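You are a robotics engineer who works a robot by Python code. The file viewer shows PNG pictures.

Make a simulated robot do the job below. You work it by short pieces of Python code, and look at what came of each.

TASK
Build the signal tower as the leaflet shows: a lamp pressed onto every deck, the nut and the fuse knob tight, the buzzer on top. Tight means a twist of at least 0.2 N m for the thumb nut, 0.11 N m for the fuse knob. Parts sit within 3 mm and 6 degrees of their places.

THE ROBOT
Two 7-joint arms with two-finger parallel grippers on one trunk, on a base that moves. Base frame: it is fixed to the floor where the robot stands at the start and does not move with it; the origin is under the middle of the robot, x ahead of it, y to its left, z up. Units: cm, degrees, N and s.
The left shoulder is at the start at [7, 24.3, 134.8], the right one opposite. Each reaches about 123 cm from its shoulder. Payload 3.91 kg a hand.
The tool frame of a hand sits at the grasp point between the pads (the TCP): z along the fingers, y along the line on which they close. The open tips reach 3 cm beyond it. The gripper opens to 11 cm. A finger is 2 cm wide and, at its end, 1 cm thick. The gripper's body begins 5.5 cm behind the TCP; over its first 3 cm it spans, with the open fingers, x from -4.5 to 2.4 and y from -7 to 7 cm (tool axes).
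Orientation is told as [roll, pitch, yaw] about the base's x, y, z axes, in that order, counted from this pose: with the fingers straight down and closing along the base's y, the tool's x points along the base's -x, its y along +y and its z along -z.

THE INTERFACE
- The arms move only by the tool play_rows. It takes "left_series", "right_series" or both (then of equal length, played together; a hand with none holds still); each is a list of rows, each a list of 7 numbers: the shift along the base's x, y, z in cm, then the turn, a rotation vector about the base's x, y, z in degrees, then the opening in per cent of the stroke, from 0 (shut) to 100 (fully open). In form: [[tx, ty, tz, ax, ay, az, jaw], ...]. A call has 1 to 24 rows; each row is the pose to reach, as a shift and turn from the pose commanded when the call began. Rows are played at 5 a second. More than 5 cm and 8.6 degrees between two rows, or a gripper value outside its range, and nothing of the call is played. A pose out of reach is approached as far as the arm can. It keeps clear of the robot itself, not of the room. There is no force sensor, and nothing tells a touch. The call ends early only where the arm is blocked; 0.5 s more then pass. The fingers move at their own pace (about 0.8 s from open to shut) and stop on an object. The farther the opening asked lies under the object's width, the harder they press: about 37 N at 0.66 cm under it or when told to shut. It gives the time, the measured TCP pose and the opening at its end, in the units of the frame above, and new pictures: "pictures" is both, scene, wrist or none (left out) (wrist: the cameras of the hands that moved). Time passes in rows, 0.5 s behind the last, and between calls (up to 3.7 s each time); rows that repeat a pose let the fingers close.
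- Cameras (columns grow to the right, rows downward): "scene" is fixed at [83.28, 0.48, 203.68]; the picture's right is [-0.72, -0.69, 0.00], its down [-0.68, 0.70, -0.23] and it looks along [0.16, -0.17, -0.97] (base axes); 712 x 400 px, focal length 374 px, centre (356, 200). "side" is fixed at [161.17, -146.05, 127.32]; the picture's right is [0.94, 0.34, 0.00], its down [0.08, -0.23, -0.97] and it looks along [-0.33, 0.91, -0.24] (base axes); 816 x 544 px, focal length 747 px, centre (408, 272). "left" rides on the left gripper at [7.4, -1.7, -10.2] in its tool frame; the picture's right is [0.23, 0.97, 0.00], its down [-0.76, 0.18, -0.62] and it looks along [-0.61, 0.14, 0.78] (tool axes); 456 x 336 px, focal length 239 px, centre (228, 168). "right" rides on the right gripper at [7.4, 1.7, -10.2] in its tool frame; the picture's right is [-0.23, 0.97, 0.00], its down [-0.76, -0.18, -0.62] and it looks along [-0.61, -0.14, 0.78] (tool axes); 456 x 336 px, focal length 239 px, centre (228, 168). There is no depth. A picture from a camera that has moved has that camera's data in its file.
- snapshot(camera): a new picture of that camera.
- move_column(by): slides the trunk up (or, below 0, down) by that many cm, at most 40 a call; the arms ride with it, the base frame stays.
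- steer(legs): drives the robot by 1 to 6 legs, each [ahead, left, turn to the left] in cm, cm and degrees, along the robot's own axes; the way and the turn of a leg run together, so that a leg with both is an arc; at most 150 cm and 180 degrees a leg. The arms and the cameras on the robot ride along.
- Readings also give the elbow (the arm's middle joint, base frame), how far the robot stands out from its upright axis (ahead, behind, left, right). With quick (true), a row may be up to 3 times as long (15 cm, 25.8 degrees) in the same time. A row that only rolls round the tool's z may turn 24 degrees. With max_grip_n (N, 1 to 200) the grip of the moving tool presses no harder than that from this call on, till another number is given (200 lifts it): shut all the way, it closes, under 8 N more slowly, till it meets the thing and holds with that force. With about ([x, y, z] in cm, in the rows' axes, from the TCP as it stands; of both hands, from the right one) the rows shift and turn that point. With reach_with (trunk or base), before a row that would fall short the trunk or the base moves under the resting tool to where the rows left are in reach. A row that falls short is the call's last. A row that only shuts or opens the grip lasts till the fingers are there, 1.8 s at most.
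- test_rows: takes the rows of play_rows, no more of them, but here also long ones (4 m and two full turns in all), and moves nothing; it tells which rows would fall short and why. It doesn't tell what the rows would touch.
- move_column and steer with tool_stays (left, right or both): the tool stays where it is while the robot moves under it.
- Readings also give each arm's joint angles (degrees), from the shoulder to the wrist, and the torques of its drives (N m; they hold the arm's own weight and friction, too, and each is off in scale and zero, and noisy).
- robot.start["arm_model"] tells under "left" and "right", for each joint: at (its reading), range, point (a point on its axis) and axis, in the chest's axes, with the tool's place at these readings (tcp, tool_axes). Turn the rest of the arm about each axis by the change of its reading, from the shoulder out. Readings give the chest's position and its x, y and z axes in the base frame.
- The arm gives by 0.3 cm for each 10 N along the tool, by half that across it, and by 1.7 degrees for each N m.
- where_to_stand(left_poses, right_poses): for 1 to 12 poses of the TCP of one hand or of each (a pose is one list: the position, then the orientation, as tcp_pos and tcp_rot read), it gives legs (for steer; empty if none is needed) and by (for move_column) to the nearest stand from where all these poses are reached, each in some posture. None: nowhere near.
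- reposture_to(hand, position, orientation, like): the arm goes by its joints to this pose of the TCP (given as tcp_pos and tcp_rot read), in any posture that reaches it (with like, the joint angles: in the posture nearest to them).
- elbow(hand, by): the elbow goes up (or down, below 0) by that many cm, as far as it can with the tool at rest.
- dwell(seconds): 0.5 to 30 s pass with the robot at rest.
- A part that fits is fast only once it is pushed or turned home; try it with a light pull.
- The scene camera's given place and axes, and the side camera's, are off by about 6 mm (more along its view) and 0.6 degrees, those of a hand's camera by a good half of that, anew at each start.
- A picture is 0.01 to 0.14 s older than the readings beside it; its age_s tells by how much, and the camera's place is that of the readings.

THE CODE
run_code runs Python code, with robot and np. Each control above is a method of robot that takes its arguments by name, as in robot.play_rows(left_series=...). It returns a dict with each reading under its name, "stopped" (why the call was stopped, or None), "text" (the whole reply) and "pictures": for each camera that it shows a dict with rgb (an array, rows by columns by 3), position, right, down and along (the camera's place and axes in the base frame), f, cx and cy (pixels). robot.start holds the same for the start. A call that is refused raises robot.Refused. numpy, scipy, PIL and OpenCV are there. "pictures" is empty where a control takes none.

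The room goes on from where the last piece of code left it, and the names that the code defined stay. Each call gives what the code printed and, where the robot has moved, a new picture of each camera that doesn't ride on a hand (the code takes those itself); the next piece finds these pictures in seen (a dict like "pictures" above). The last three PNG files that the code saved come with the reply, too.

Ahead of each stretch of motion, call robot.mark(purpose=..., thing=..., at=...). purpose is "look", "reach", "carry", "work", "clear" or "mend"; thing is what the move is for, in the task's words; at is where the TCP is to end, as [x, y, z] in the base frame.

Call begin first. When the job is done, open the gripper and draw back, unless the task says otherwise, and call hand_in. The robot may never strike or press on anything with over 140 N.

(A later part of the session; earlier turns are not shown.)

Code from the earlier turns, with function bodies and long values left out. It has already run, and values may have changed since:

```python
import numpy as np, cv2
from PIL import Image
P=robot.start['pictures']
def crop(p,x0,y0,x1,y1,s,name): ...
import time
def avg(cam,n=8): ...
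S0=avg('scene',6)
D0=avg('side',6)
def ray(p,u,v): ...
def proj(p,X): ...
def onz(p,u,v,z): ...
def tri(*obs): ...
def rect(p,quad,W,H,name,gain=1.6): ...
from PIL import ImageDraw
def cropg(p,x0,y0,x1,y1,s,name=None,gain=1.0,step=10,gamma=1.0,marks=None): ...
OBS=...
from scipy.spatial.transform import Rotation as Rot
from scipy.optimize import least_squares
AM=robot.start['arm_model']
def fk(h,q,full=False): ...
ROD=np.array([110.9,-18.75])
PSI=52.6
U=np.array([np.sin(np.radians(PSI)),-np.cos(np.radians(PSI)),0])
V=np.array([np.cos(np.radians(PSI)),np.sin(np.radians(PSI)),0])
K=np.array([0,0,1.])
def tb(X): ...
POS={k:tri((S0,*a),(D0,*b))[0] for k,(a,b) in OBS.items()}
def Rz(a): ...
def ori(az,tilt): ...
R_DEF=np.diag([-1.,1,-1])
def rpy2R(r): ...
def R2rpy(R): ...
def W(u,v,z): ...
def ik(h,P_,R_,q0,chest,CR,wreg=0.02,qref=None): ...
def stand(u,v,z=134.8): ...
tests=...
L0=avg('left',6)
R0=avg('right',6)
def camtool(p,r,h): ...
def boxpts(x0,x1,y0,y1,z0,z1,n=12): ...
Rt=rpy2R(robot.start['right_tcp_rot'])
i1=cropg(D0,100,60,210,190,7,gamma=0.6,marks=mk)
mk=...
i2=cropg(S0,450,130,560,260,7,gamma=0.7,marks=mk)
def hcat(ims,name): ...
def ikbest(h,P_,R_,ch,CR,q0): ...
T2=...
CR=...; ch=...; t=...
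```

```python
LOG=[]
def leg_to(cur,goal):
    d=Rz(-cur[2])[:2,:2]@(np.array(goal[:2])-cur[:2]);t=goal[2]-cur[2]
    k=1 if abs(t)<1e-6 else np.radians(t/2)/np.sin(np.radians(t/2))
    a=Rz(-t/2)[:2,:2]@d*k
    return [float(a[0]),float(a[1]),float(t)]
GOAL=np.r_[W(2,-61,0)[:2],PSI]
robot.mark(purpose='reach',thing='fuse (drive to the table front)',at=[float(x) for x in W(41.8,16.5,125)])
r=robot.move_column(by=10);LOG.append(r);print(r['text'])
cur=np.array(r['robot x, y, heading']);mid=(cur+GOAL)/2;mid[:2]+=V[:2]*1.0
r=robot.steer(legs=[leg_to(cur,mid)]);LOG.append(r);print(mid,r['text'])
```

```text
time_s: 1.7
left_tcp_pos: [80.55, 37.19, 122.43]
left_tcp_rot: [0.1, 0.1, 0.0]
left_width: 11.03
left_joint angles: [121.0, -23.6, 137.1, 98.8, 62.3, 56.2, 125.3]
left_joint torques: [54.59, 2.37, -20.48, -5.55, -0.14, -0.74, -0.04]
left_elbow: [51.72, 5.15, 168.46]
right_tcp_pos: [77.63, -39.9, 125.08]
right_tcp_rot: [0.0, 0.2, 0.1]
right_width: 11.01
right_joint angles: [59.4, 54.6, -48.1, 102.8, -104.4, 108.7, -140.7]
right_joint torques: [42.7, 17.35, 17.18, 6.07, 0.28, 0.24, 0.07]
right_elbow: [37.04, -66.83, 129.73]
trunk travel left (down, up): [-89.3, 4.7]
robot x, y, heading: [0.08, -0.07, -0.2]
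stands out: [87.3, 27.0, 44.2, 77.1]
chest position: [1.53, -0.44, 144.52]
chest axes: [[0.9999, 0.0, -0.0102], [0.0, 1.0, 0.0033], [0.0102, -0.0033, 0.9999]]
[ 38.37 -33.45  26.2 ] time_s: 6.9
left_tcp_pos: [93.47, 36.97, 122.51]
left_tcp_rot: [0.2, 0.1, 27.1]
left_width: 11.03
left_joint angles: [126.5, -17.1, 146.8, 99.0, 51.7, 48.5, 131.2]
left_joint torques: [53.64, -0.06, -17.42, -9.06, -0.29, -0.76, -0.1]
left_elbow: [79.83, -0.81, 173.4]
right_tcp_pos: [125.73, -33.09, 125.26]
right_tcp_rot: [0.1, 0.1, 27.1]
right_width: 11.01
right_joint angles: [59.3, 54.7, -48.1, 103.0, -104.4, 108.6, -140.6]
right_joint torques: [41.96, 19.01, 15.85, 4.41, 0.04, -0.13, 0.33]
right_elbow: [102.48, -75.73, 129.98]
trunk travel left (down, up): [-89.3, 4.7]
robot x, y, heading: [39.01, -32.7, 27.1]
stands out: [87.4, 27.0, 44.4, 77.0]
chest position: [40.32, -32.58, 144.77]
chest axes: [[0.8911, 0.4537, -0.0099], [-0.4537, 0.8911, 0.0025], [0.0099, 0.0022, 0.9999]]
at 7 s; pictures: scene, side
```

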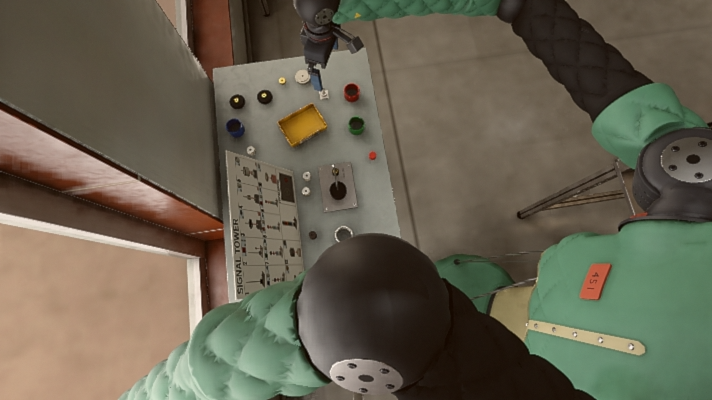

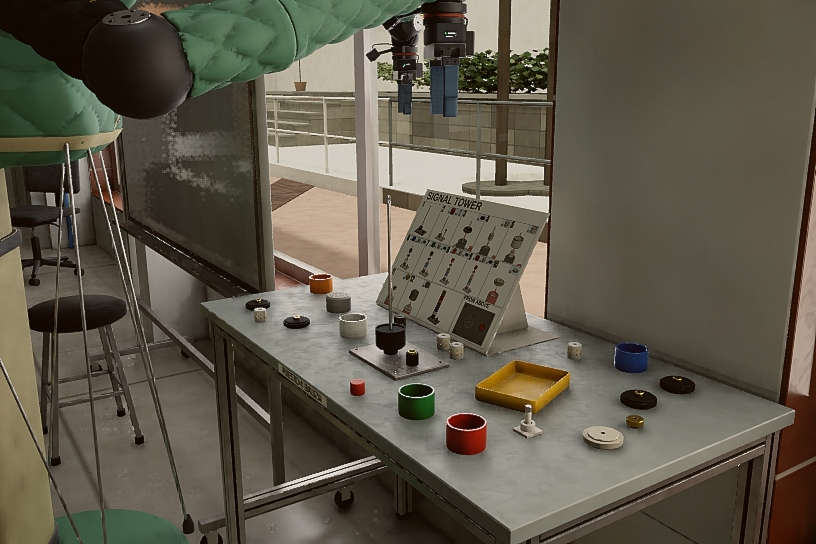

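```python
SHOTS=[]
def shot(h,r,tag,n=3,cmd=None):
    p=avg(h,n); p['h']=h;p['tag']=tag;p['tcp']=np.array(r[h+'_tcp_pos']);p['rot']=np.array(r[h+'_tcp_rot']);p['w']=r[h+'_width'];p['cmd']=cmd;p['id']=len(SHOTS)
    SHOTS.append(p);return p
shot('left',robot.start,'dummy',1); SHOTS.clear()
for h,p in(('left',L0),('right',R0)):
    p.update(h=h,tag='start',tcp=np.array(robot.start[h+'_tcp_pos']),rot=np.array(robot.start[h+'_tcp_rot']),w=11.0,cmd=None,id=len(SHOTS));SHOTS.append(p)
a=shot('left',r,'mid');b=shot('right',r,'mid');S1=avg('scene',3);D1=avg('side',3);r_mid=r
cur=np.array(r['robot x, y, heading'])
r=robot.steer(legs=[leg_to(cur,GOAL)]);LOG.append(r);print(GOAL,r['text'])
c=shot('left',r,'stand');d=shot('right',r,'stand');S2=avg('scene',3);D2=avg('side',3);r_stand=r
hcat([cropg(a,0,0,456,260,1.7,step=0),cropg(b,0,0,456,260,1.7,step=0)],'a.png')
hcat([cropg(c,0,0,456,260,1.7,step=0),cropg(d,0,0,456,260,1.7,step=0)],'b.png')
for p in SHOTS:
    Rt=rpy2R(p['rot']);print(p['h'],Rt.T@(p['position']-p['tcp']),Rt.T@p['along'])
```

```text
[ 75.44 -68.42  52.6 ] time_s: 11.1
left_tcp_pos: [93.94, 18.32, 122.4]
left_tcp_rot: [0.1, 0.1, 52.7]
left_width: 11.03
left_joint angles: [126.5, -17.0, 146.8, 98.9, 51.7, 48.6, 131.2]
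left_joint torques: [54.41, -0.09, -16.85, -7.86, -0.15, -0.65, -0.05]
left_elbow: [97.72, -21.44, 173.0]
right_tcp_pos: [153.46, -30.48, 125.19]
right_tcp_rot: [0.1, 0.2, 52.7]
right_width: 11.01
right_joint angles: [59.3, 54.6, -48.1, 102.9, -104.4, 108.6, -140.7]
right_joint torques: [41.21, 18.59, 13.83, 5.1, 0.66, 0.14, 0.06]
right_elbow: [150.78, -79.08, 129.61]
trunk travel left (down, up): [-89.3, 4.7]
robot x, y, heading: [74.91, -68.34, 52.7]
stands out: [87.5, 27.0, 44.5, 76.9]
chest position: [76.16, -67.17, 144.81]
chest axes: [[0.6057, 0.7956, -0.0102], [-0.7957, 0.6057, 0.0021], [0.0079, 0.0068, 0.9999]]
left [  7.61  -1.79 -10.28] [-0.61  0.14  0.78]
right [  7.38   1.87 -10.11] [-0.61 -0.14  0.78]
left [  7.42  -1.74 -10.2 ] [-0.61  0.14  0.78]
right [  7.21   1.64 -10.04] [-0.61 -0.14  0.78]
left [  7.44  -1.53 -10.31] [-0.6   0.14  0.78]
right [  7.51   1.49 -10.24] [-0.61 -0.14  0.78]
at 11 s; pictures: scene, side, a.png, b.png
```

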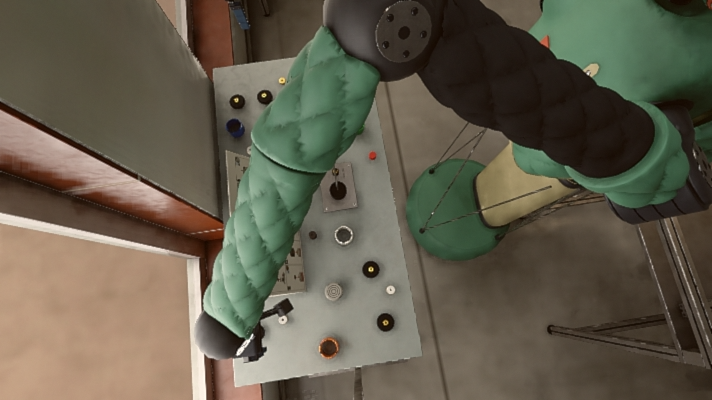

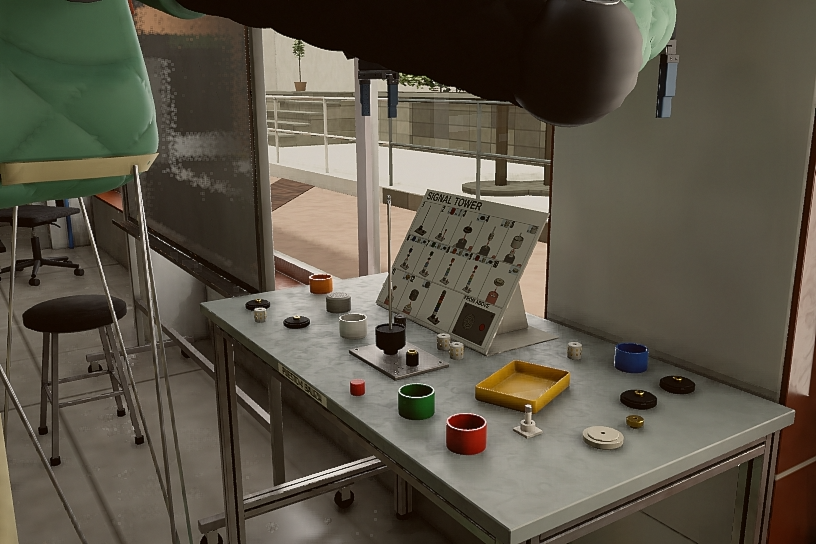

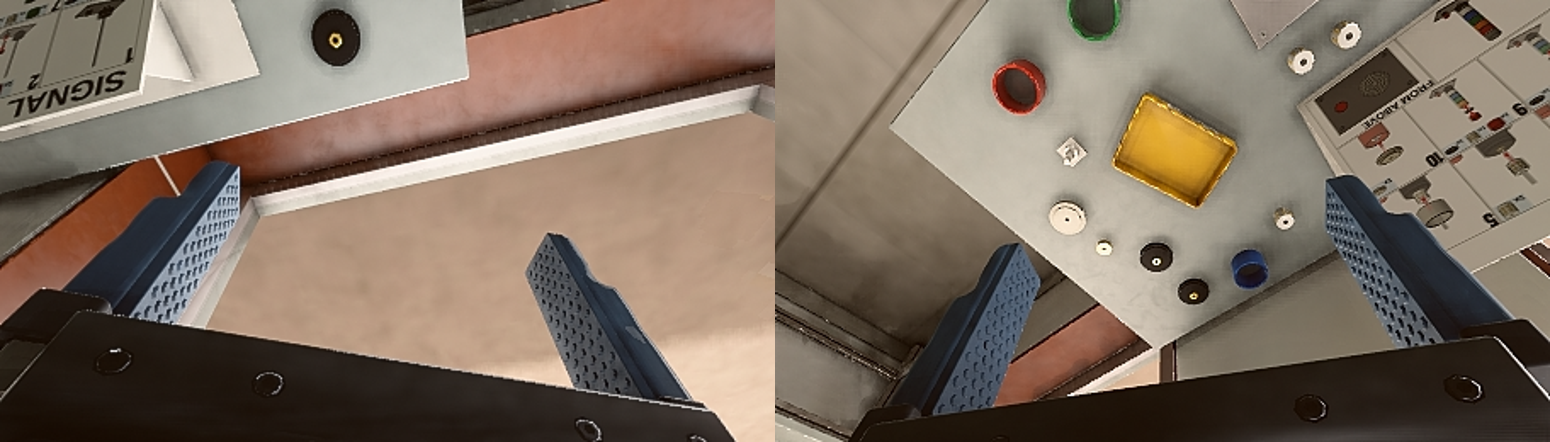

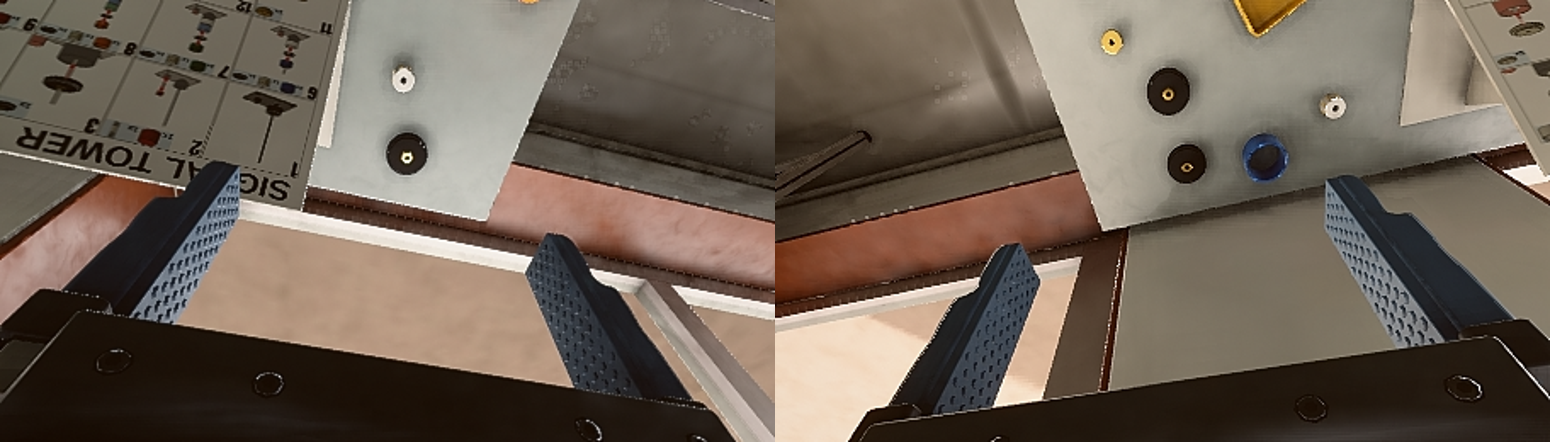

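```python
im=cropg(c,0,0,210,130,7,step=0,gain=1.7).rotate(180);im.save('a.png')
im=cropg(b,300,0,456,160,7,step=0,gain=1.5).rotate(180+35,expand=True);im.save('b.png')
cropg(b,110,0,350,190,6,'c.png')
```

```text
at 11 s; pictures: a.png, b.png, c.png
```

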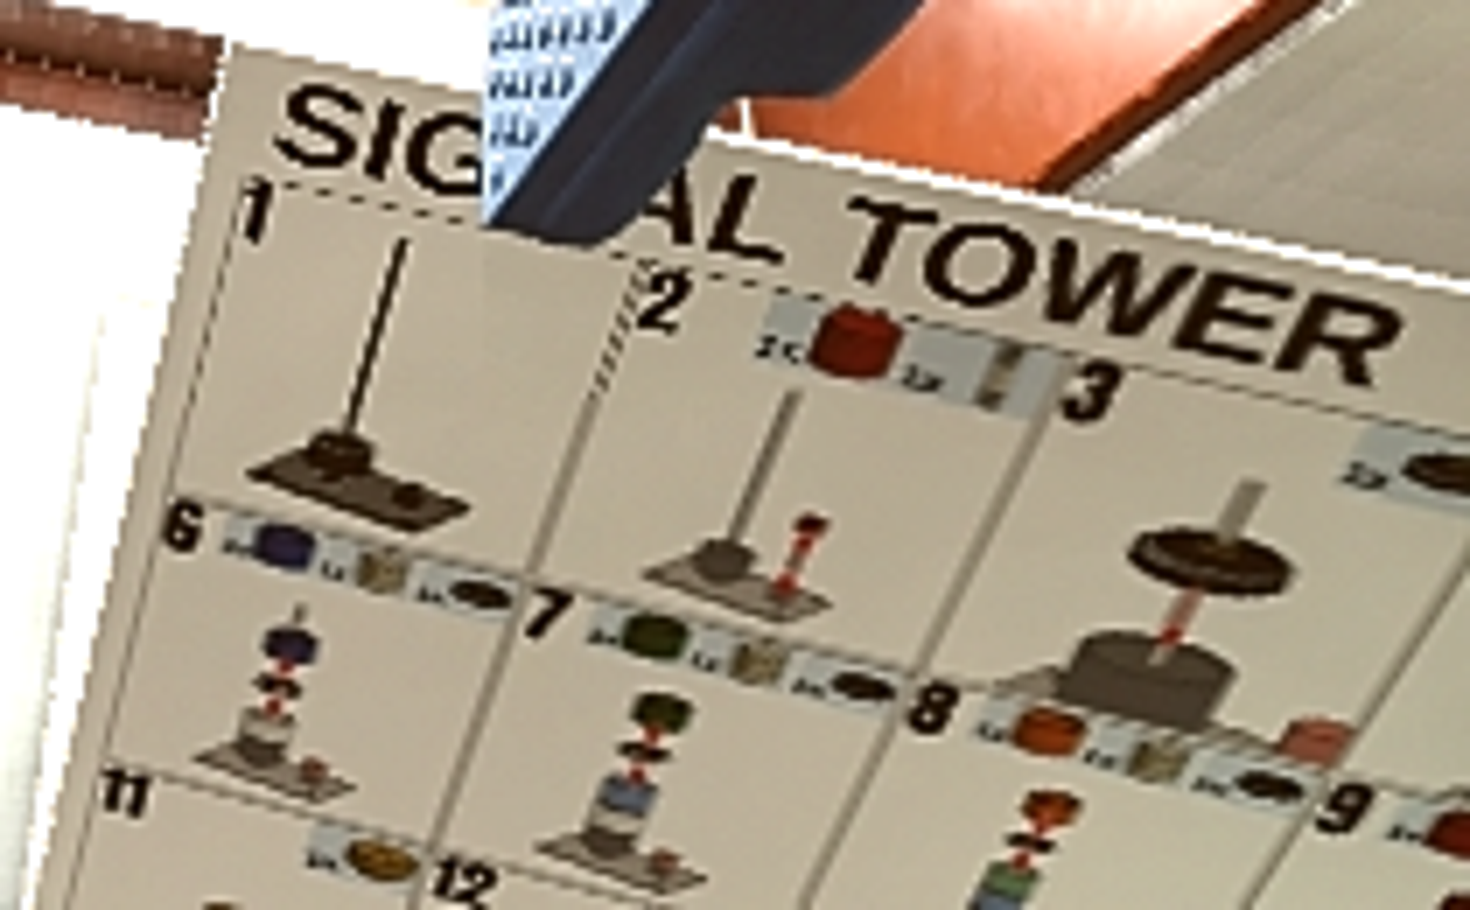

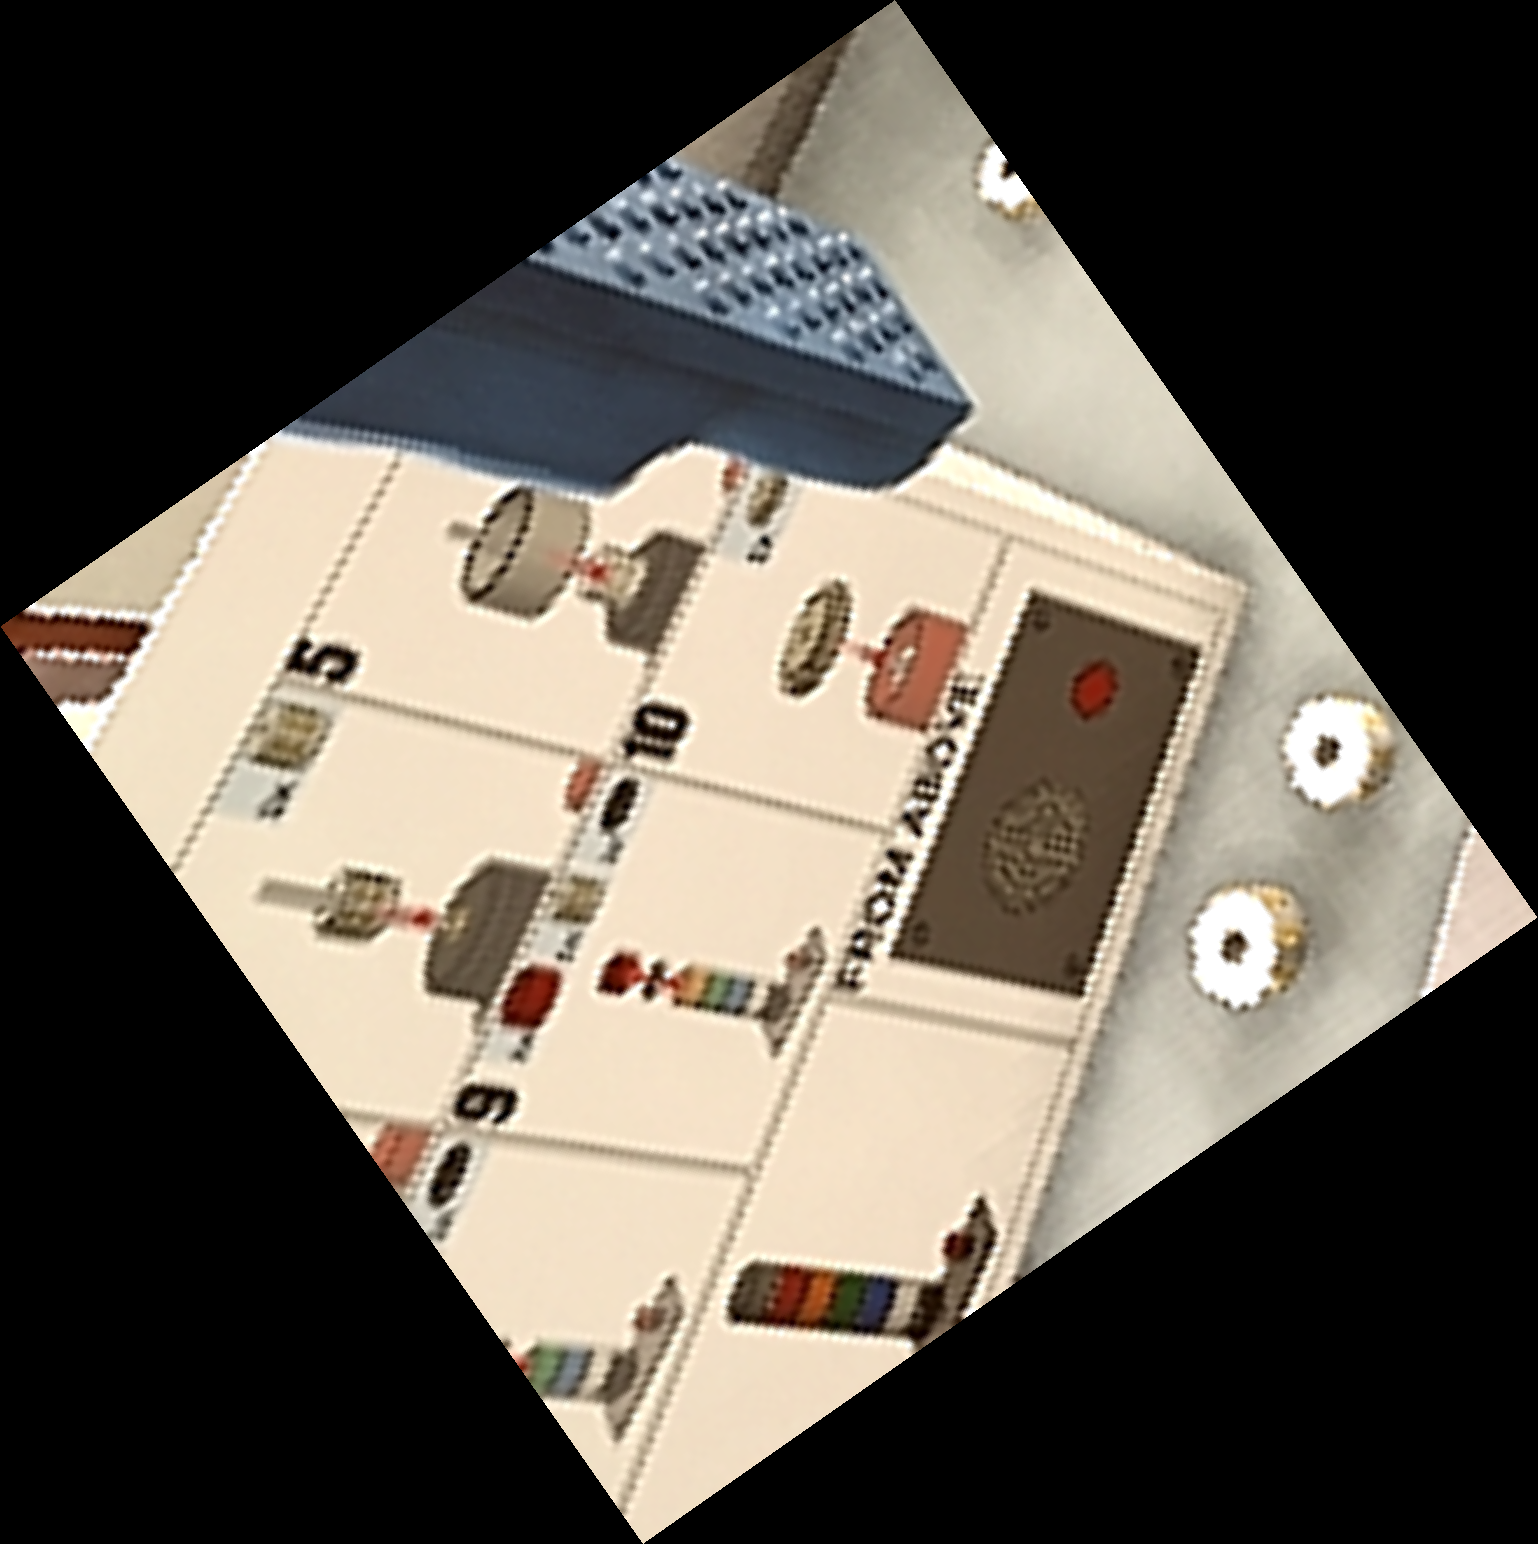

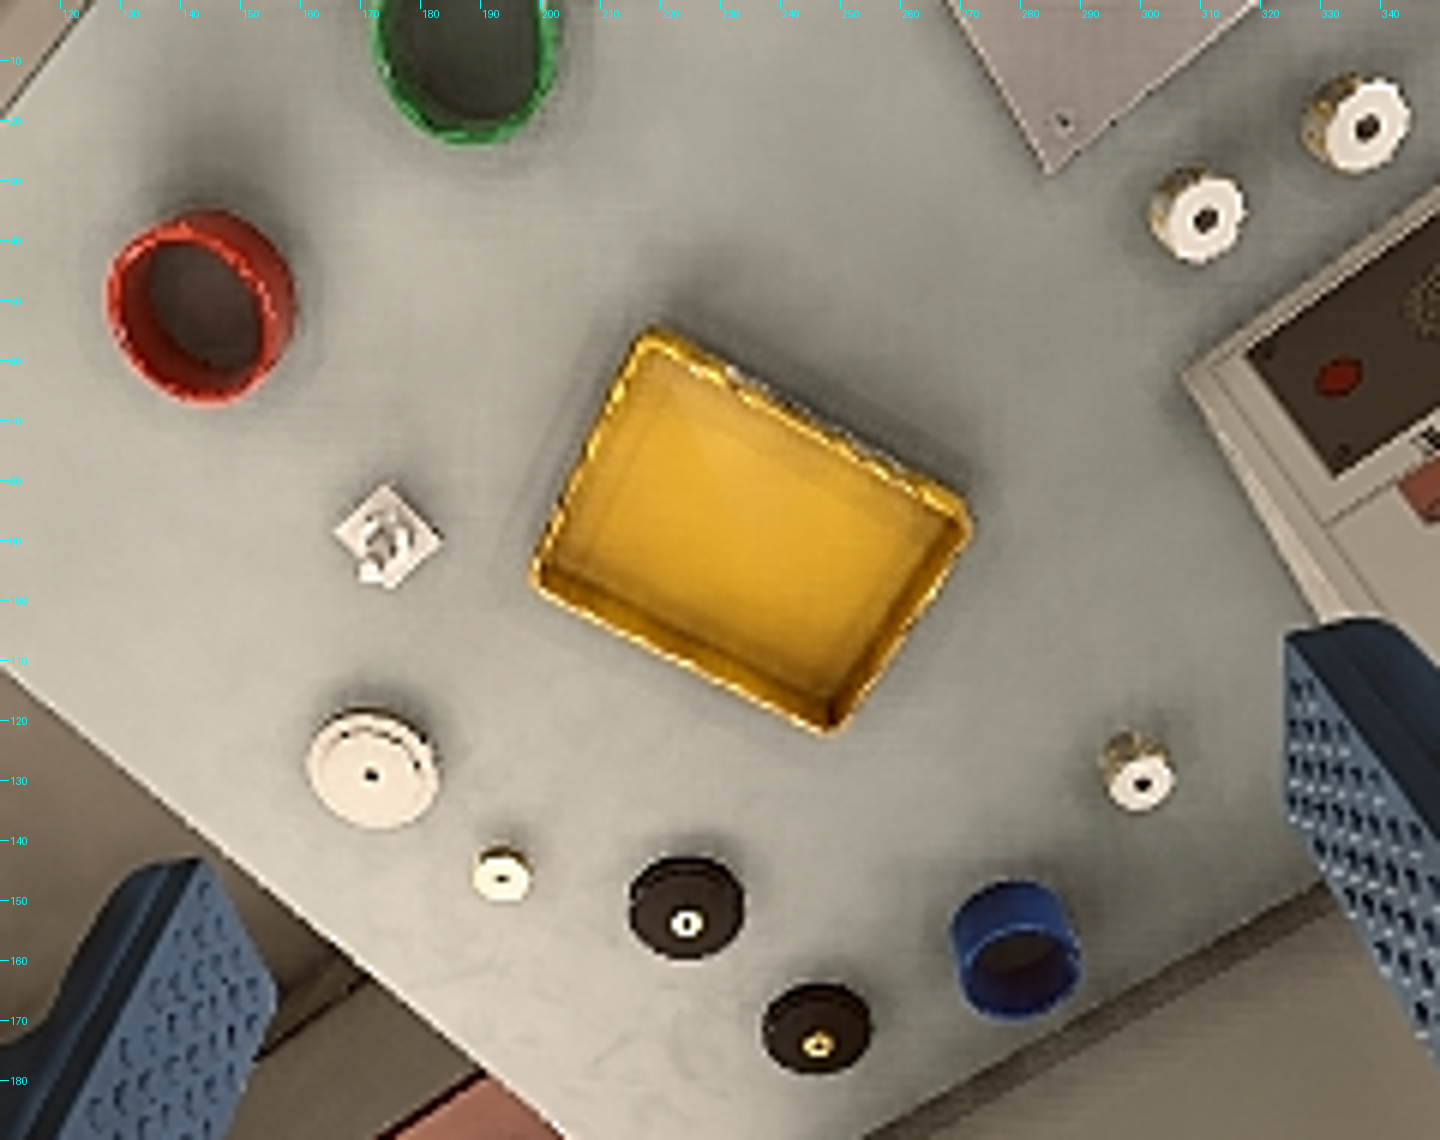

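```python
def tiles(items,name,half=12,s=12,gamma=0.8,cols=5):
    ims=[]
    for p,u,v,lab,*mk in items:
        x0=int(round(u))-half;y0=int(round(v))-half
        im=cropg(p,x0,y0,x0+2*half,y0+2*half,s,gamma=gamma,step=5 if half<=15 else 10,marks=mk[0] if mk else [np.array([u,v])]);ImageDraw.Draw(im).text((4,im.height-14),lab,fill=(255,0,0));ims.append(im)
    w=ims[0].width;rows=(len(ims)+cols-1)//cols;o=Image.new('RGB',(w*min(cols,len(ims)),w*rows))
    for i,im in enumerate(ims):o.paste(im,((i%cols)*w,(i//cols)*w))
    o.save(name)
def dark(p,u,v,r=2.5,it=4):
    g=p['rgb'].astype(float).mean(2);yy,xx=np.mgrid[:g.shape[0],:g.shape[1]]+.5
    for i in range(it):
        m=(xx-u)**2+(yy-v)**2<=r*r;val=g[m];th=(val.min()+np.percentile(val,85))/2+10
        w=np.clip(th-val,0,None);u=(w*xx[m]).sum()/w.sum();v=(w*yy[m]).sum()/w.sum()
    return (round(u,2),round(v,2))
for p in SHOTS:p['obs']={}
S0['obs']={k:a for k,(a,b) in OBS.items()};D0['obs']={k:b for k,(a,b) in OBS.items()}
S0['obs'].update(lampL2=(282.7,319.7),deckL3=(254.5,333.7),tabFR=(366,47.8),tabBL=(235,387))
SHOTS[3]['obs']=dict(cap=dark(b,171.8,129),nut=dark(b,193.6,146.3,2),deckR1=dark(b,224.5,153.8,1.6),deckR2=(246.3,174.0),lampR=dark(b,300.4,130.5),lampM1=dark(b,311,36.3,3.5),lampM2=dark(b,337.7,21.2,3.5),fuse=(171.7,95.3),plateBR=(285,28.8),red=(141.0,52.3),blue=(280,161.8))
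it=[(SHOTS[3],*uv,k) for k,uv in SHOTS[3]['obs'].items()]
for i,names in((0,['lampL2','deckL3','buzzer','dead']),(1,['knob','holder','lampM1','dead','white','deckL1','plateFR']),(2,['deckL3']),(4,['lampL2','deckL3']),(5,['nut','deckR1','deckR2','lampR','blue'])):
    for k in names:
        uv=proj(SHOTS[i],POS[k]);it.append((SHOTS[i],*uv,f'{i} {k}'))
tiles(it[:15],'a.png');tiles(it[15:],'b.png')
tiles([(b,143.5,143.5,'R'),(b,156,165,'R'),(b,324.5,106,'R'),(b,324,137,'R'),(L0,141,100,'L'),(a,141,130,'L'),(a,322.5,137,'L'),(a,309,160,'L')],'c.png',cols=4,s=14,gamma=.6)
```

```text
at 11 s; pictures: a.png, b.png, c.png
```

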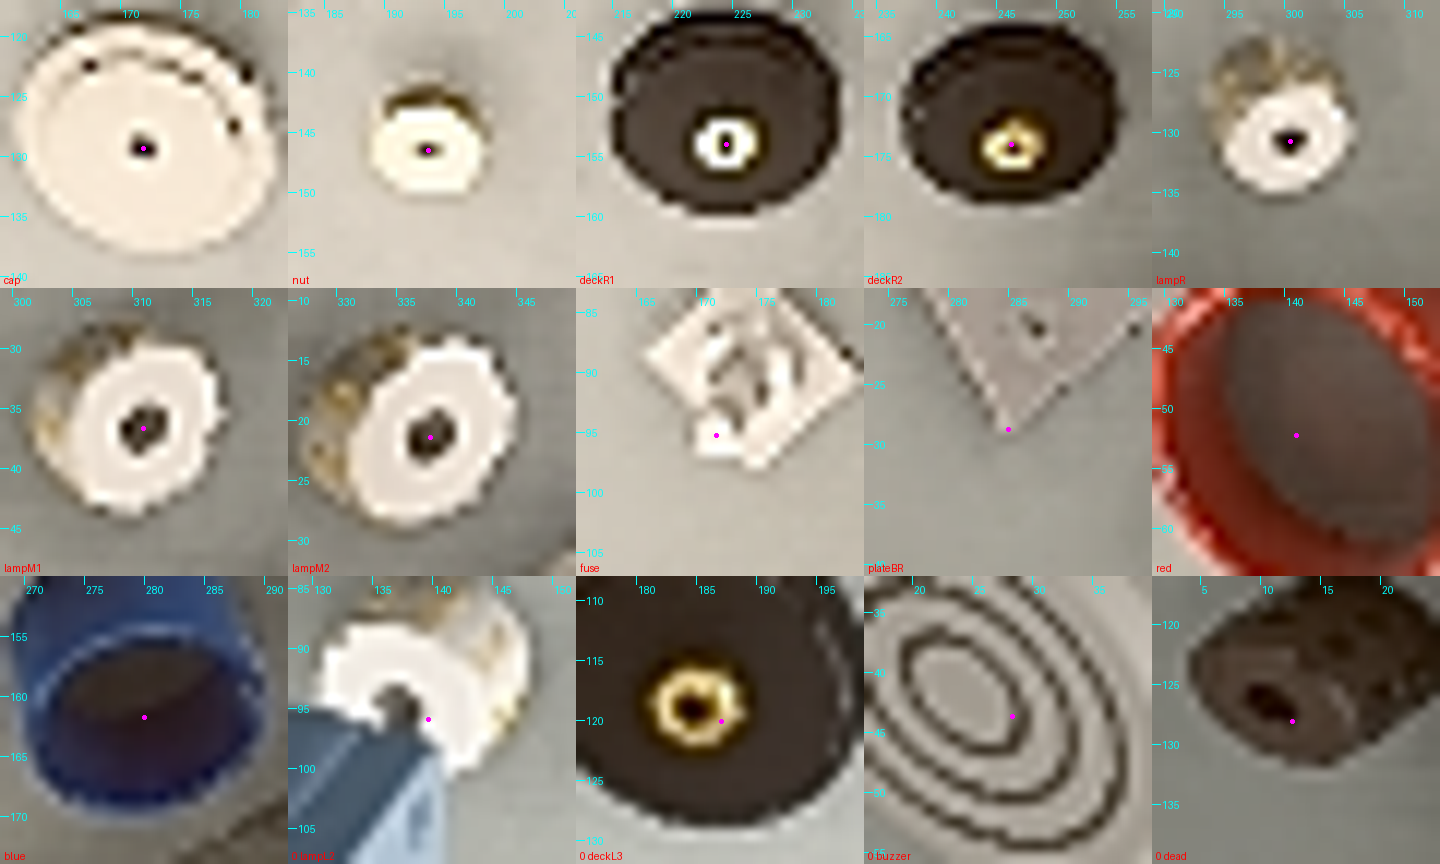

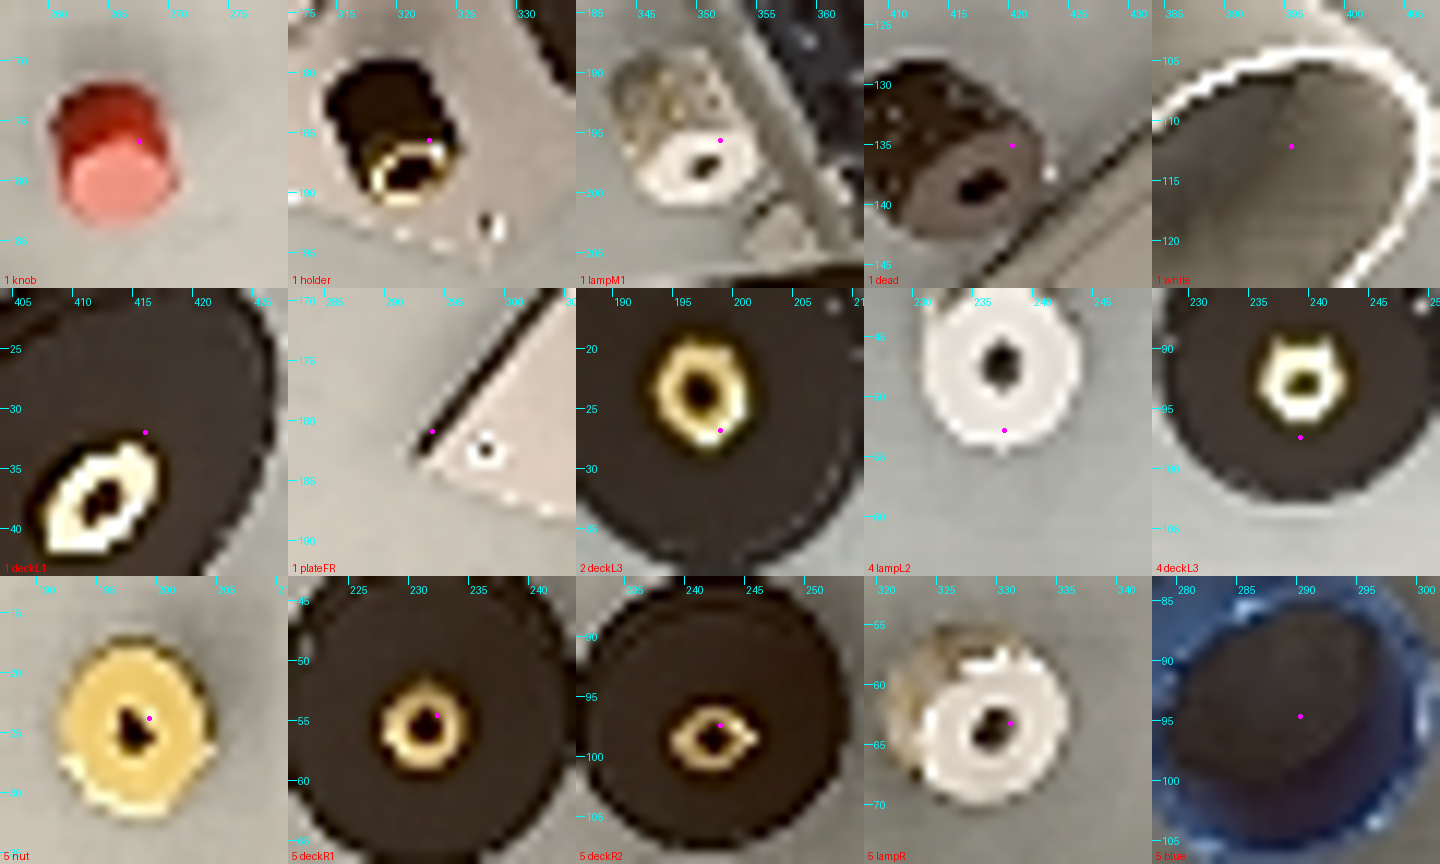

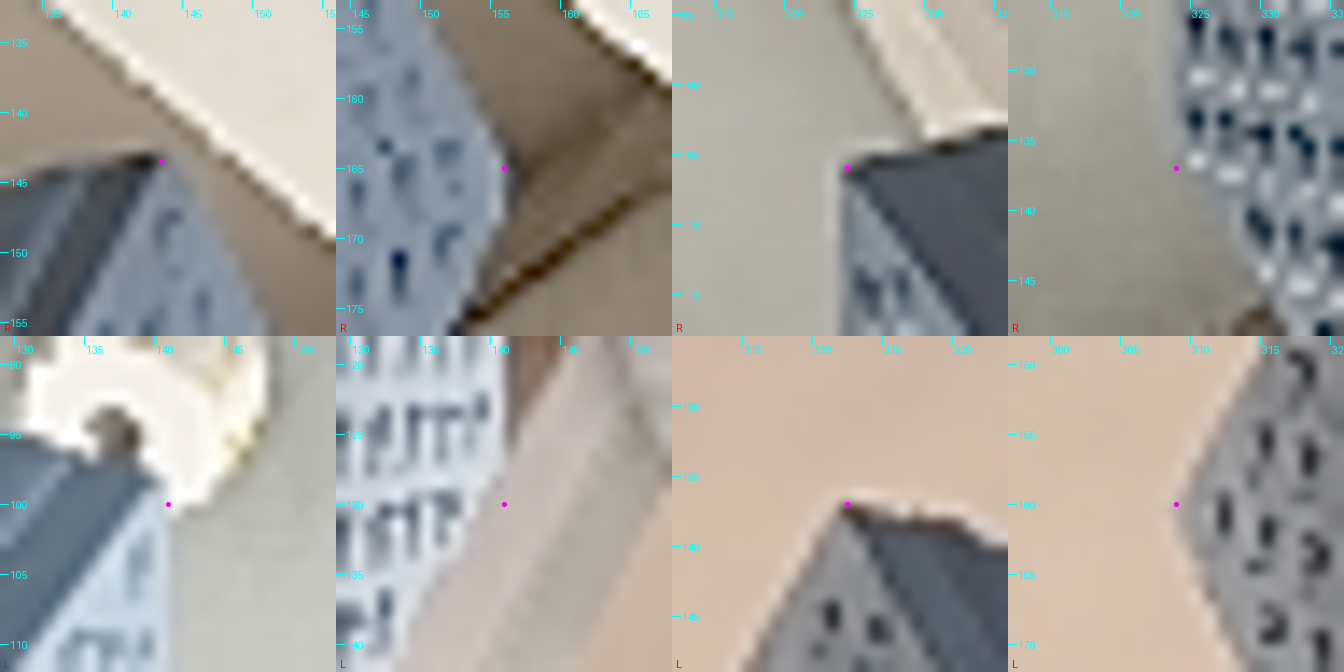

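```python
SHOTS[0]['obs']=dict(lampL2=(137.0,95.0),deckL3=(184.8,118.9),buzzer=(24.0,41.5),dead=(10.6,126.5))
SHOTS[1]['obs']=dict(knob=(266.0,180.0),holder=(321.1,188.4),lampM1=(350.7,197.9),dead=(417.8,138.6),deckL1=(412.4,37.7),plateFR=(292.5,183.8))
SHOTS[2]['obs']=dict(deckL3=(197.5,23.7))
SHOTS[4]['obs']=dict(lampL2=(237.5,47.4),deckL3=(239.5,92.8))
SHOTS[5]['obs']=dict(nut=(198.1,24.8),deckR1=(231.4,55.6),deckR2=(242.4,98.4),lampR=(329.8,63.6))
SHOTS[3]['obs']['plateBR']=(285,29.3);SHOTS[3]['obs'].pop('red');SHOTS[3]['obs']['blue']=(279.9,162.0)
# fingertip corners: (hand, sx, sy, width, u, v)
TIPS=[('right',1,-1,11.01,143.7,142.7),('right',-1,-1,11.01,156.8,165.6),('right',1,1,11.01,324.0,105.8),('right',-1,1,11.01,323.7,136.3),
('left',1,-1,11.03,140.9,98.7),('left',-1,-1,11.03,141.3,127.3),('left',1,1,11.03,322.2,136.6),('left',-1,1,11.03,308.8,160.3)]
NOM={}
for h,s in(('left',-1),('right',1)):
    Rs=[rpy2R(p['rot']).T@np.stack([p['right'],p['down'],p['along']],1) for p in SHOTS if p['h']==h]
    print(h,np.mean(Rs,0).round(4))
ph=np.radians(13.2);el=np.arcsin(0.6228)
for h,s in(('left',-1),('right',1)):
    rad=np.array([np.cos(ph),s*np.sin(ph),0]);al=-rad*np.sin(el)+np.array([0,0,np.cos(el)]);ri=np.array([-s*np.sin(ph),np.cos(ph),0])
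    NOM[h]=(np.array([7.41,s*1.735,-10.2]),np.stack([ri,np.cross(al,ri),al],1));print(NOM[h][1].round(4))
def camR(p):
    M=np.stack([p['right'],p['down'],p['along']],1);u_,_,v_=np.linalg.svd(M);return u_@v_
def toolpose(p):
    Rt=camR(p)@NOM[p['h']][1].T;return np.array(p['position'])-Rt@NOM[p['h']][0],Rt
def mkcam(pos,Rc,p): return dict(position=pos,right=Rc[:,0],down=Rc[:,1],along=Rc[:,2],f=p['f'],cx=p['cx'],cy=p['cy'])
def rv(a): return Rot.from_rotvec(np.radians(a)).as_matrix()
CAL={k:np.zeros(6) for k in('scene','side','left','right')}
HC=dict(f=239.2,cx=228.,cy=168.)
def hcam_tool(h,c=None):
    c=CAL[h] if c is None else c;t,Rc=NOM[h];return mkcam(t+Rc@c[:3],Rc@rv(c[3:]),HC)
def cam(p,c=None,dp=None):
    if 'h' in p:
        t,Rt=p.get('pose') or toolpose(p)
        if dp is not None: t=t+dp[:3];Rt=rv(dp[3:])@Rt
        k=hcam_tool(p['h'],c);return mkcam(t+Rt@k['position'],Rt@camR(k),p)
    c=CAL['scene' if p['cx']==356 else 'side'] if c is None else c
    Rc=camR(p);return mkcam(np.array(p['position'])+Rc@c[:3],Rc@rv(c[3:]),p)
GROUPS=[['lampR','lampM1','lampM2','lampL1','lampL2','dead'],['deckR1','deckR2','deckL1','deckL2','deckL3'],['red','green','blue','white','orange'],['plateFR','plateBR','plateFL'],['tabFL','tabBR','tabFR','tabBL']]
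COAX=[('rodtop','rodfoot')]
POS['tabFR']=np.array([144.28,-68.32,76]);POS['tabBL']=np.array([90.09,48.08,76])
TOOLPTS=[] # (hand, point in tool frame, u, v, sigma)
FIXED=[S0,D0]
def bundle(sp=0.04,sr=0.04,verbose=True):
    from scipy.sparse import lil_matrix
    pics=[p for p in FIXED+SHOTS if p.get('obs')];wp=[p for p in pics if 'h' in p]
    names=sorted({k for p in pics for k in p['obs']});ni={k:i for i,k in enumerate(names)};cn=list(CAL)
    o1=24;o2=o1+3*len(names);o3=o2+6*len(wp)
    x0=np.r_[np.concatenate([CAL[k] for k in cn]),np.concatenate([POS[k] for k in names]),np.zeros(6*len(wp)),1.0,3.0,0.0]
    def f(x,lab=None):
        C={k:x[6*i:6*i+6] for i,k in enumerate(cn)};X=x[o1:o2].reshape(-1,3);res=[];j=0
        for p in pics:
            if 'h' in p: dp=x[o2+6*j:o2+6*j+6];j+=1;k=cam(p,C[p['h']],dp);res.append(dp/np.r_[[p.get('sp',sp)]*3,[p.get('sr',sr)]*3]);sg=0.35
            else: k=cam(p,C['scene' if p['cx']==356 else 'side']);sg=0.3
            ks=list(p['obs']);e=proj(k,X[[ni[n] for n in ks]])-np.array([p['obs'][n][:2] for n in ks])
            s_=np.array([p['obs'][n][2] if len(p['obs'][n])>2 else sg for n in ks])[:,None]
            res.append((e/s_).ravel())
            if lab is not None: lab.append((p.get('id','fix'),p.get('tag',''),np.sqrt((e**2).mean()).round(2),{n:ee.round(1) for n,ee in zip(ks,e) if np.abs(ee).max()>0.9},dp.round(2) if 'h' in p else ''))
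        for k in cn: res.append(C[k]/(np.array([.5,.5,.9,.5,.5,.5]) if k in('scene','side') else np.array([.3,.3,.5,.3,.3,.3])))
        for g in GROUPS:
            z=np.array([X[ni[n],2] for n in g if n in ni])
            if len(z)>1:res.append((z-z.mean())/0.02)
        for a_,b_ in COAX:
            if a_ in ni and b_ in ni: res.append((X[ni[a_],:2]-X[ni[b_],:2])/0.02)
        hw,zt,dw=x[o3:o3+3];res.append([(hw-1)/0.05,(zt-3)/0.03,dw/0.03]);hk={h:hcam_tool(h,C[h]) for h in('left','right')};te=[]
        for h,sx,sy,w,u,v in TIPS:
            e=proj(hk[h],[sx*hw,sy*(w/2+dw),zt])-[u,v];res.append(e/0.5);te.append(e)
        for h,q,u,v,s_ in TOOLPTS: res.append((proj(hk[h],q)-[u,v])/s_)
        if lab is not None: lab.append(('tips',np.array(te).round(1).tolist(),x[o3:]))
        return np.concatenate(res)
    s=least_squares(f,x0,loss='soft_l1',f_scale=2.0,x_scale='jac',max_nfev=25)
    for i,k in enumerate(cn):CAL[k]=s.x[6*i:6*i+6]
    cov=np.linalg.pinv(s.jac.T@s.jac);sd=np.sqrt(np.diag(cov));global SD;SD={}
    for k in names:POS[k]=s.x[o1+3*ni[k]:o1+3*ni[k]+3];SD[k]=sd[o1+3*ni[k]:o1+3*ni[k]+3]
    for j,p in enumerate(wp):p['dp']=s.x[o2+6*j:o2+6*j+6]
    lab=[];f(s.x,lab)
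    if verbose:
        for l in lab:print(*l)
        for i,k in enumerate(cn):print(k,CAL[k],sd[6*i:6*i+6])
    return s.cost
t0=time.time();print(bundle(),time.time()-t0)
for k in POS:print(k,POS[k],tb(POS[k]),SD[k])
```

```text
left [[ 0.23 -0.76 -0.61]
 [ 0.97  0.18  0.14]
 [ 0.   -0.62  0.78]]
right [[-0.23 -0.76 -0.61]
 [ 0.97 -0.18 -0.14]
 [ 0.   -0.62  0.78]]
[[ 0.23 -0.76 -0.61]
 [ 0.97  0.18  0.14]
 [ 0.   -0.62  0.78]]
[[-0.23 -0.76 -0.61]
 [ 0.97 -0.18 -0.14]
 [ 0.   -0.62  0.78]]
fix  0.16 {} 
fix  0.11 {} 
0 start 0.13 {} [ 0.    0.04 -0.01  0.03  0.    0.02]
1 start 0.14 {} [ 0.01 -0.03  0.01 -0.02 -0.02 -0.01]
2 mid 0.25 {} [-0.01 -0.02 -0.   -0.02  0.01 -0.  ]
3 mid 0.15 {} [-0.06 -0.02  0.   -0.01  0.05 -0.  ]
4 stand 0.25 {} [ 0.04  0.01  0.01  0.01 -0.03 -0.  ]
5 stand 0.12 {} [ 0.    0.03  0.    0.03 -0.    0.  ]
tips [[0.5, 0.2], [-0.1, 0.7], [-0.1, 0.1], [-0.2, -1.6], [0.3, -0.8], [-0.2, 0.2], [-0.0, 0.1], [-0.0, 0.4]] [0.97 2.99 0.01]
scene [ 0.22 -0.67  0.19  0.18 -0.1  -0.5 ] [0.3  0.33 0.2  0.13 0.13 0.09]
side [ 0.25  0.49 -0.53 -0.08 -0.22  0.33] [0.28 0.24 0.32 0.07 0.09 0.05]
left [-0.23 -0.12  0.26 -0.29 -0.25 -0.07] [0.04 0.05 0.09 0.14 0.1  0.11]
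right [-0.21 -0.45  0.12 -0.   -0.25 -0.21] [0.05 0.05 0.09 0.13 0.15 0.1 ]
34.29418152244205 1.8358149528503418
cap [153.72 -42.6   77.16] [48.5   7.06] [0.15 0.16 0.15]
nut [157.82 -35.95  77.15] [47.72 14.84] [0.15 0.14 0.16]
deckR1 [157.85 -26.8   77.7 ] [42.18 22.12] [0.14 0.13 0.15]
deckR2 [163.63 -18.34  77.7 ] [41.64 32.36] [0.15 0.13 0.15]
fuse [142.75 -43.17  80.1 ] [40.13 -0.06] [0.14 0.15 0.15]
red [135.19 -50.48  79.55] [ 38.56 -10.46] [0.14 0.17 0.15]
green [124.6  -42.16  79.55] [ 25.1  -10.27] [0.13 0.16 0.15]
blue [155.4  -10.76  79.55] [30.49 33.38] [0.13 0.13 0.15]
lampR [144.9   -8.86  78.46] [21.   28.51] [0.12 0.12 0.16]
knob [112.5  -38.05  77.76] [ 13.   -14.36] [0.12 0.14 0.16]
lampM1 [123.62 -16.26  78.45] [8.59 9.7 ] [0.1  0.11 0.16]
lampM2 [119.75 -12.24  78.46] [ 3.08 10.55] [0.1  0.11 0.16]
holder [117.42 -24.35  79.14] [ 8.58 -0.49] [0.11 0.12 0.16]
rodtop [111.39 -19.64 107.07] [ 0.93 -0.41] [0.1  0.13 0.15]
rodfoot [111.39 -19.64  81.26] [ 0.94 -0.41] [0.1  0.13 0.16]
dead [107.05  -3.13  78.45] [-12.55  10.07] [0.09 0.11 0.16]
white [ 99.25 -10.36  79.55] [-14.35  -0.41] [0.1  0.13 0.15]
deckL1 [85.09 -8.72 77.7 ] [-26.59  -7.71] [0.09 0.11 0.15]
lampL1 [75.86 -8.49 78.46] [-34.07 -13.14] [0.11 0.14 0.16]
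deckL2 [70.1   0.12 77.7 ] [-43.87  -9.8 ] [0.12 0.14 0.15]
buzzer [88.75  4.82 79.26] [-31.91   5.27] [0.09 0.11 0.16]
orange [77.68 17.94 79.55] [-48.68   8.97] [0.11 0.13 0.15]
plateFR [116.69 -31.15  76.43] [12.14 -6.34] [0.12 0.13 0.16]
plateBR [123.82 -21.69  76.42] [12.05  5.51] [0.11 0.12 0.16]
plateFL [103.13 -21.04  76.43] [-4.78 -6.54] [0.11 0.14 0.16]
tabFL [54.39 -0.63 75.78] [-55.9  -19.93] [0.14 0.15 0.16]
tabBR [181.6  -21.18  75.79] [57.64 41.01] [0.18 0.18 0.16]
lampL2 [94.1  22.48 78.46] [-38.39  22.55] [0.08 0.08 0.16]
deckL3 [97.47 31.84 77.7 ] [-41.39  32.03] [0.08 0.08 0.15]
tabFR [145.69 -69.01  75.79] [ 58.16 -18.79] [0.22 0.24 0.16]
tabBL [90.24 47.2  75.79] [-56.47  39.85] [0.14 0.15 0.16]
at 11 s; pictures: none, as the robot has not moved
```

```python
ROD=POS['rodtop'][:2].copy();ZT=75.79
def chest(r): return np.array(r['chest position']),np.array(r['chest axes']).T
ch,CR=chest(r)
def simj(h,q0,q1,n=11):
    for s in np.linspace(0,1,n):
        q=np.array(q0)*(1-s)+np.array(q1)*s;T,A,pts=fk(h,q,True);T=ch+CR@T;e=ch+CR@pts[3];w=ch+CR@pts[5]
        print(round(s,1),'tcp',tb(T).round(0),T[2].round(0),'wrist',tb(w).round(0),w[2].round(0),'elbow',tb(e).round(0),e[2].round(0))
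AZF=-31
pf=POS['fuse']+K*11
qf=ikbest('right',pf,ori(AZF,0),ch,CR,np.array([45,58,-80,102,60,-65,-100.]));print(qf)
simj('right',r['right_joint angles'],qf[0])
for tgt,az in(((-35,-12,120),-20),((-40,10,122),-10),((-30,-12,105),-20)):
    ql=ikbest('left',W(*tgt),ori(az,45),ch,CR,np.array([45,58,-80,102,10,-55,-100.]));print(tgt,ql)
    simj('left',r['left_joint angles'],ql[0])
```

```text
(array([  48.83,   64.61,  -79.8 ,  110.1 ,   63.64,  -70.83, -100.48]), np.float64(0.002742240321117928), np.float64(33.902271013553374), array([148.49, -89.55, 128.04]))
0.0 tcp [40. 16.] 126.0 wrist [40. 16.] 145.0 elbow [ 67. -23.] 130.0
0.1 tcp [32. 15.] 124.0 wrist [39. 15.] 142.0 elbow [ 68. -24.] 130.0
0.2 tcp [25. 14.] 124.0 wrist [39. 14.] 138.0 elbow [ 68. -25.] 129.0
0.3 tcp [21. 14.] 126.0 wrist [38. 14.] 134.0 elbow [ 69. -26.] 129.0
0.4 tcp [20. 17.] 127.0 wrist [38. 12.] 130.0 elbow [ 69. -27.] 129.0
0.5 tcp [21. 20.] 126.0 wrist [38. 11.] 127.0 elbow [ 70. -28.] 129.0
0.6 tcp [25. 23.] 122.0 wrist [38.  9.] 123.0 elbow [ 70. -29.] 128.0
0.7 tcp [29. 23.] 114.0 wrist [38.  7.] 120.0 elbow [ 71. -30.] 128.0
0.8 tcp [33. 19.] 105.0 wrist [39.  5.] 116.0 elbow [ 71. -31.] 128.0
0.9 tcp [37. 11.] 96.0 wrist [39.  3.] 113.0 elbow [ 71. -32.] 128.0
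1.0 tcp [39.  0.] 91.0 wrist [39.  0.] 110.0 elbow [ 72. -33.] 128.0
(-35, -12, 120) (array([  29.69,   96.2 ,  -51.68,  144.  ,   47.73,  -34.92, -133.41]), np.float64(10.63516857024256), np.float64(2.842170943040401e-14), array([ 17.2 , -14.54, 148.49]))
0.0 tcp [-37.  19.] 123.0 wrist [-37.  18.] 142.0 elbow [-10. -10.] 173.0
0.1 tcp [-67.   3.] 121.0 wrist [-62.   5.] 139.0 elbow [-22.  -4.] 167.0
0.2 tcp [-87. -22.] 127.0 wrist [-78. -14.] 141.0 elbow [-33.  -2.] 160.0
0.3 tcp [-95. -46.] 143.0 wrist [-84. -32.] 150.0 elbow [-43.  -3.] 152.0
0.4 tcp [-89. -61.] 166.0 wrist [-81. -44.] 164.0 elbow [-53.  -8.] 144.0
0.5 tcp [-74. -60.] 189.0 wrist [-71. -46.] 176.0 elbow [-61. -14.] 139.0
0.6 tcp [-55. -44.] 200.0 wrist [-59. -38.] 183.0 elbow [-67. -22.] 136.0
0.7 tcp [-39. -22.] 195.0 wrist [-48. -26.] 179.0 elbow [-72. -31.] 135.0
0.8 tcp [-30.  -3.] 174.0 wrist [-42. -16.] 166.0 elbow [-76. -39.] 137.0
0.9 tcp [-30.   2.] 145.0 wrist [-41. -14.] 149.0 elbow [-78. -47.] 142.0
1.0 tcp [-36. -10.] 119.0 wrist [-43. -21.] 133.0 elbow [-78. -53.] 148.0
(-40, 10, 122) (array([  67.86,   78.25,  -77.25,  125.34,   48.38,  -51.57, -130.28]), np.float64(0.005979773244307305), np.float64(18.65773488675056), array([ 26.72,  -5.14, 140.07]))
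0.0 tcp [-37.  19.] 123.0 wrist [-37.  18.] 142.0 elbow [-10. -10.] 173.0
0.1 tcp [-68.   7.] 128.0 wrist [-61.   7.] 146.0 elbow [-20.  -6.] 171.0
0.2 tcp [-90. -15.] 140.0 wrist [-77. -10.] 153.0 elbow [-30.  -4.] 167.0
0.3 tcp [-98. -37.] 159.0 wrist [-83. -27.] 164.0 elbow [-38.  -4.] 162.0
0.4 tcp [-91. -53.] 182.0 wrist [-79. -38.] 177.0 elbow [-46.  -6.] 158.0
0.5 tcp [-74. -53.] 202.0 wrist [-69. -41.] 189.0 elbow [-53.  -9.] 154.0
0.6 tcp [-53. -39.] 213.0 wrist [-56. -34.] 195.0 elbow [-59. -13.] 149.0
0.7 tcp [-36. -16.] 208.0 wrist [-45. -21.] 191.0 elbow [-65. -18.] 146.0
0.8 tcp [-28.   6.] 186.0 wrist [-38.  -8.] 178.0 elbow [-69. -24.] 143.0
0.9 tcp [-31.  17.] 155.0 wrist [-38.  -0.] 158.0 elbow [-73. -32.] 141.0
1.0 tcp [-40.  10.] 122.0 wrist [-42.  -3.] 135.0 elbow [-76. -40.] 140.0
(-30, -12, 105) (array([  28.68,   80.42,  -69.87,  142.49,    8.09,  -48.  , -111.9 ]), np.float64(0.017092223486366777), np.float64(1.5113750065279135), array([ 22.23, -10.15, 134.5 ]))
0.0 tcp [-37.  19.] 123.0 wrist [-37.  18.] 142.0 elbow [-10. -10.] 173.0
0.1 tcp [-68.   3.] 123.0 wrist [-61.   6.] 141.0 elbow [-20.  -4.] 167.0
0.2 tcp [-88. -20.] 132.0 wrist [-77. -12.] 145.0 elbow [-30.  -2.] 160.0
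0.3 tcp [-94. -42.] 152.0 wrist [-82. -28.] 155.0 elbow [-39.  -2.] 152.0
0.4 tcp [-87. -51.] 176.0 wrist [-77. -36.] 169.0 elbow [-47.  -5.] 144.0
0.5 tcp [-70. -45.] 195.0 wrist [-66. -35.] 180.0 elbow [-54.  -9.] 138.0
0.6 tcp [-50. -27.] 200.0 wrist [-53. -25.] 182.0 elbow [-61. -15.] 133.0
0.7 tcp [-34.  -6.] 188.0 wrist [-41. -14.] 173.0 elbow [-66. -23.] 130.0
0.8 tcp [-25.   7.] 162.0 wrist [-34.  -8.] 155.0 elbow [-70. -31.] 129.0
0.9 tcp [-24.   5.] 130.0 wrist [-32. -11.] 134.0 elbow [-74. -39.] 130.0
1.0 tcp [-30. -12.] 105.0 wrist [-35. -25.] 118.0 elbow [-77. -47.] 134.0
at 11 s; pictures: none, as the robot has not moved
```

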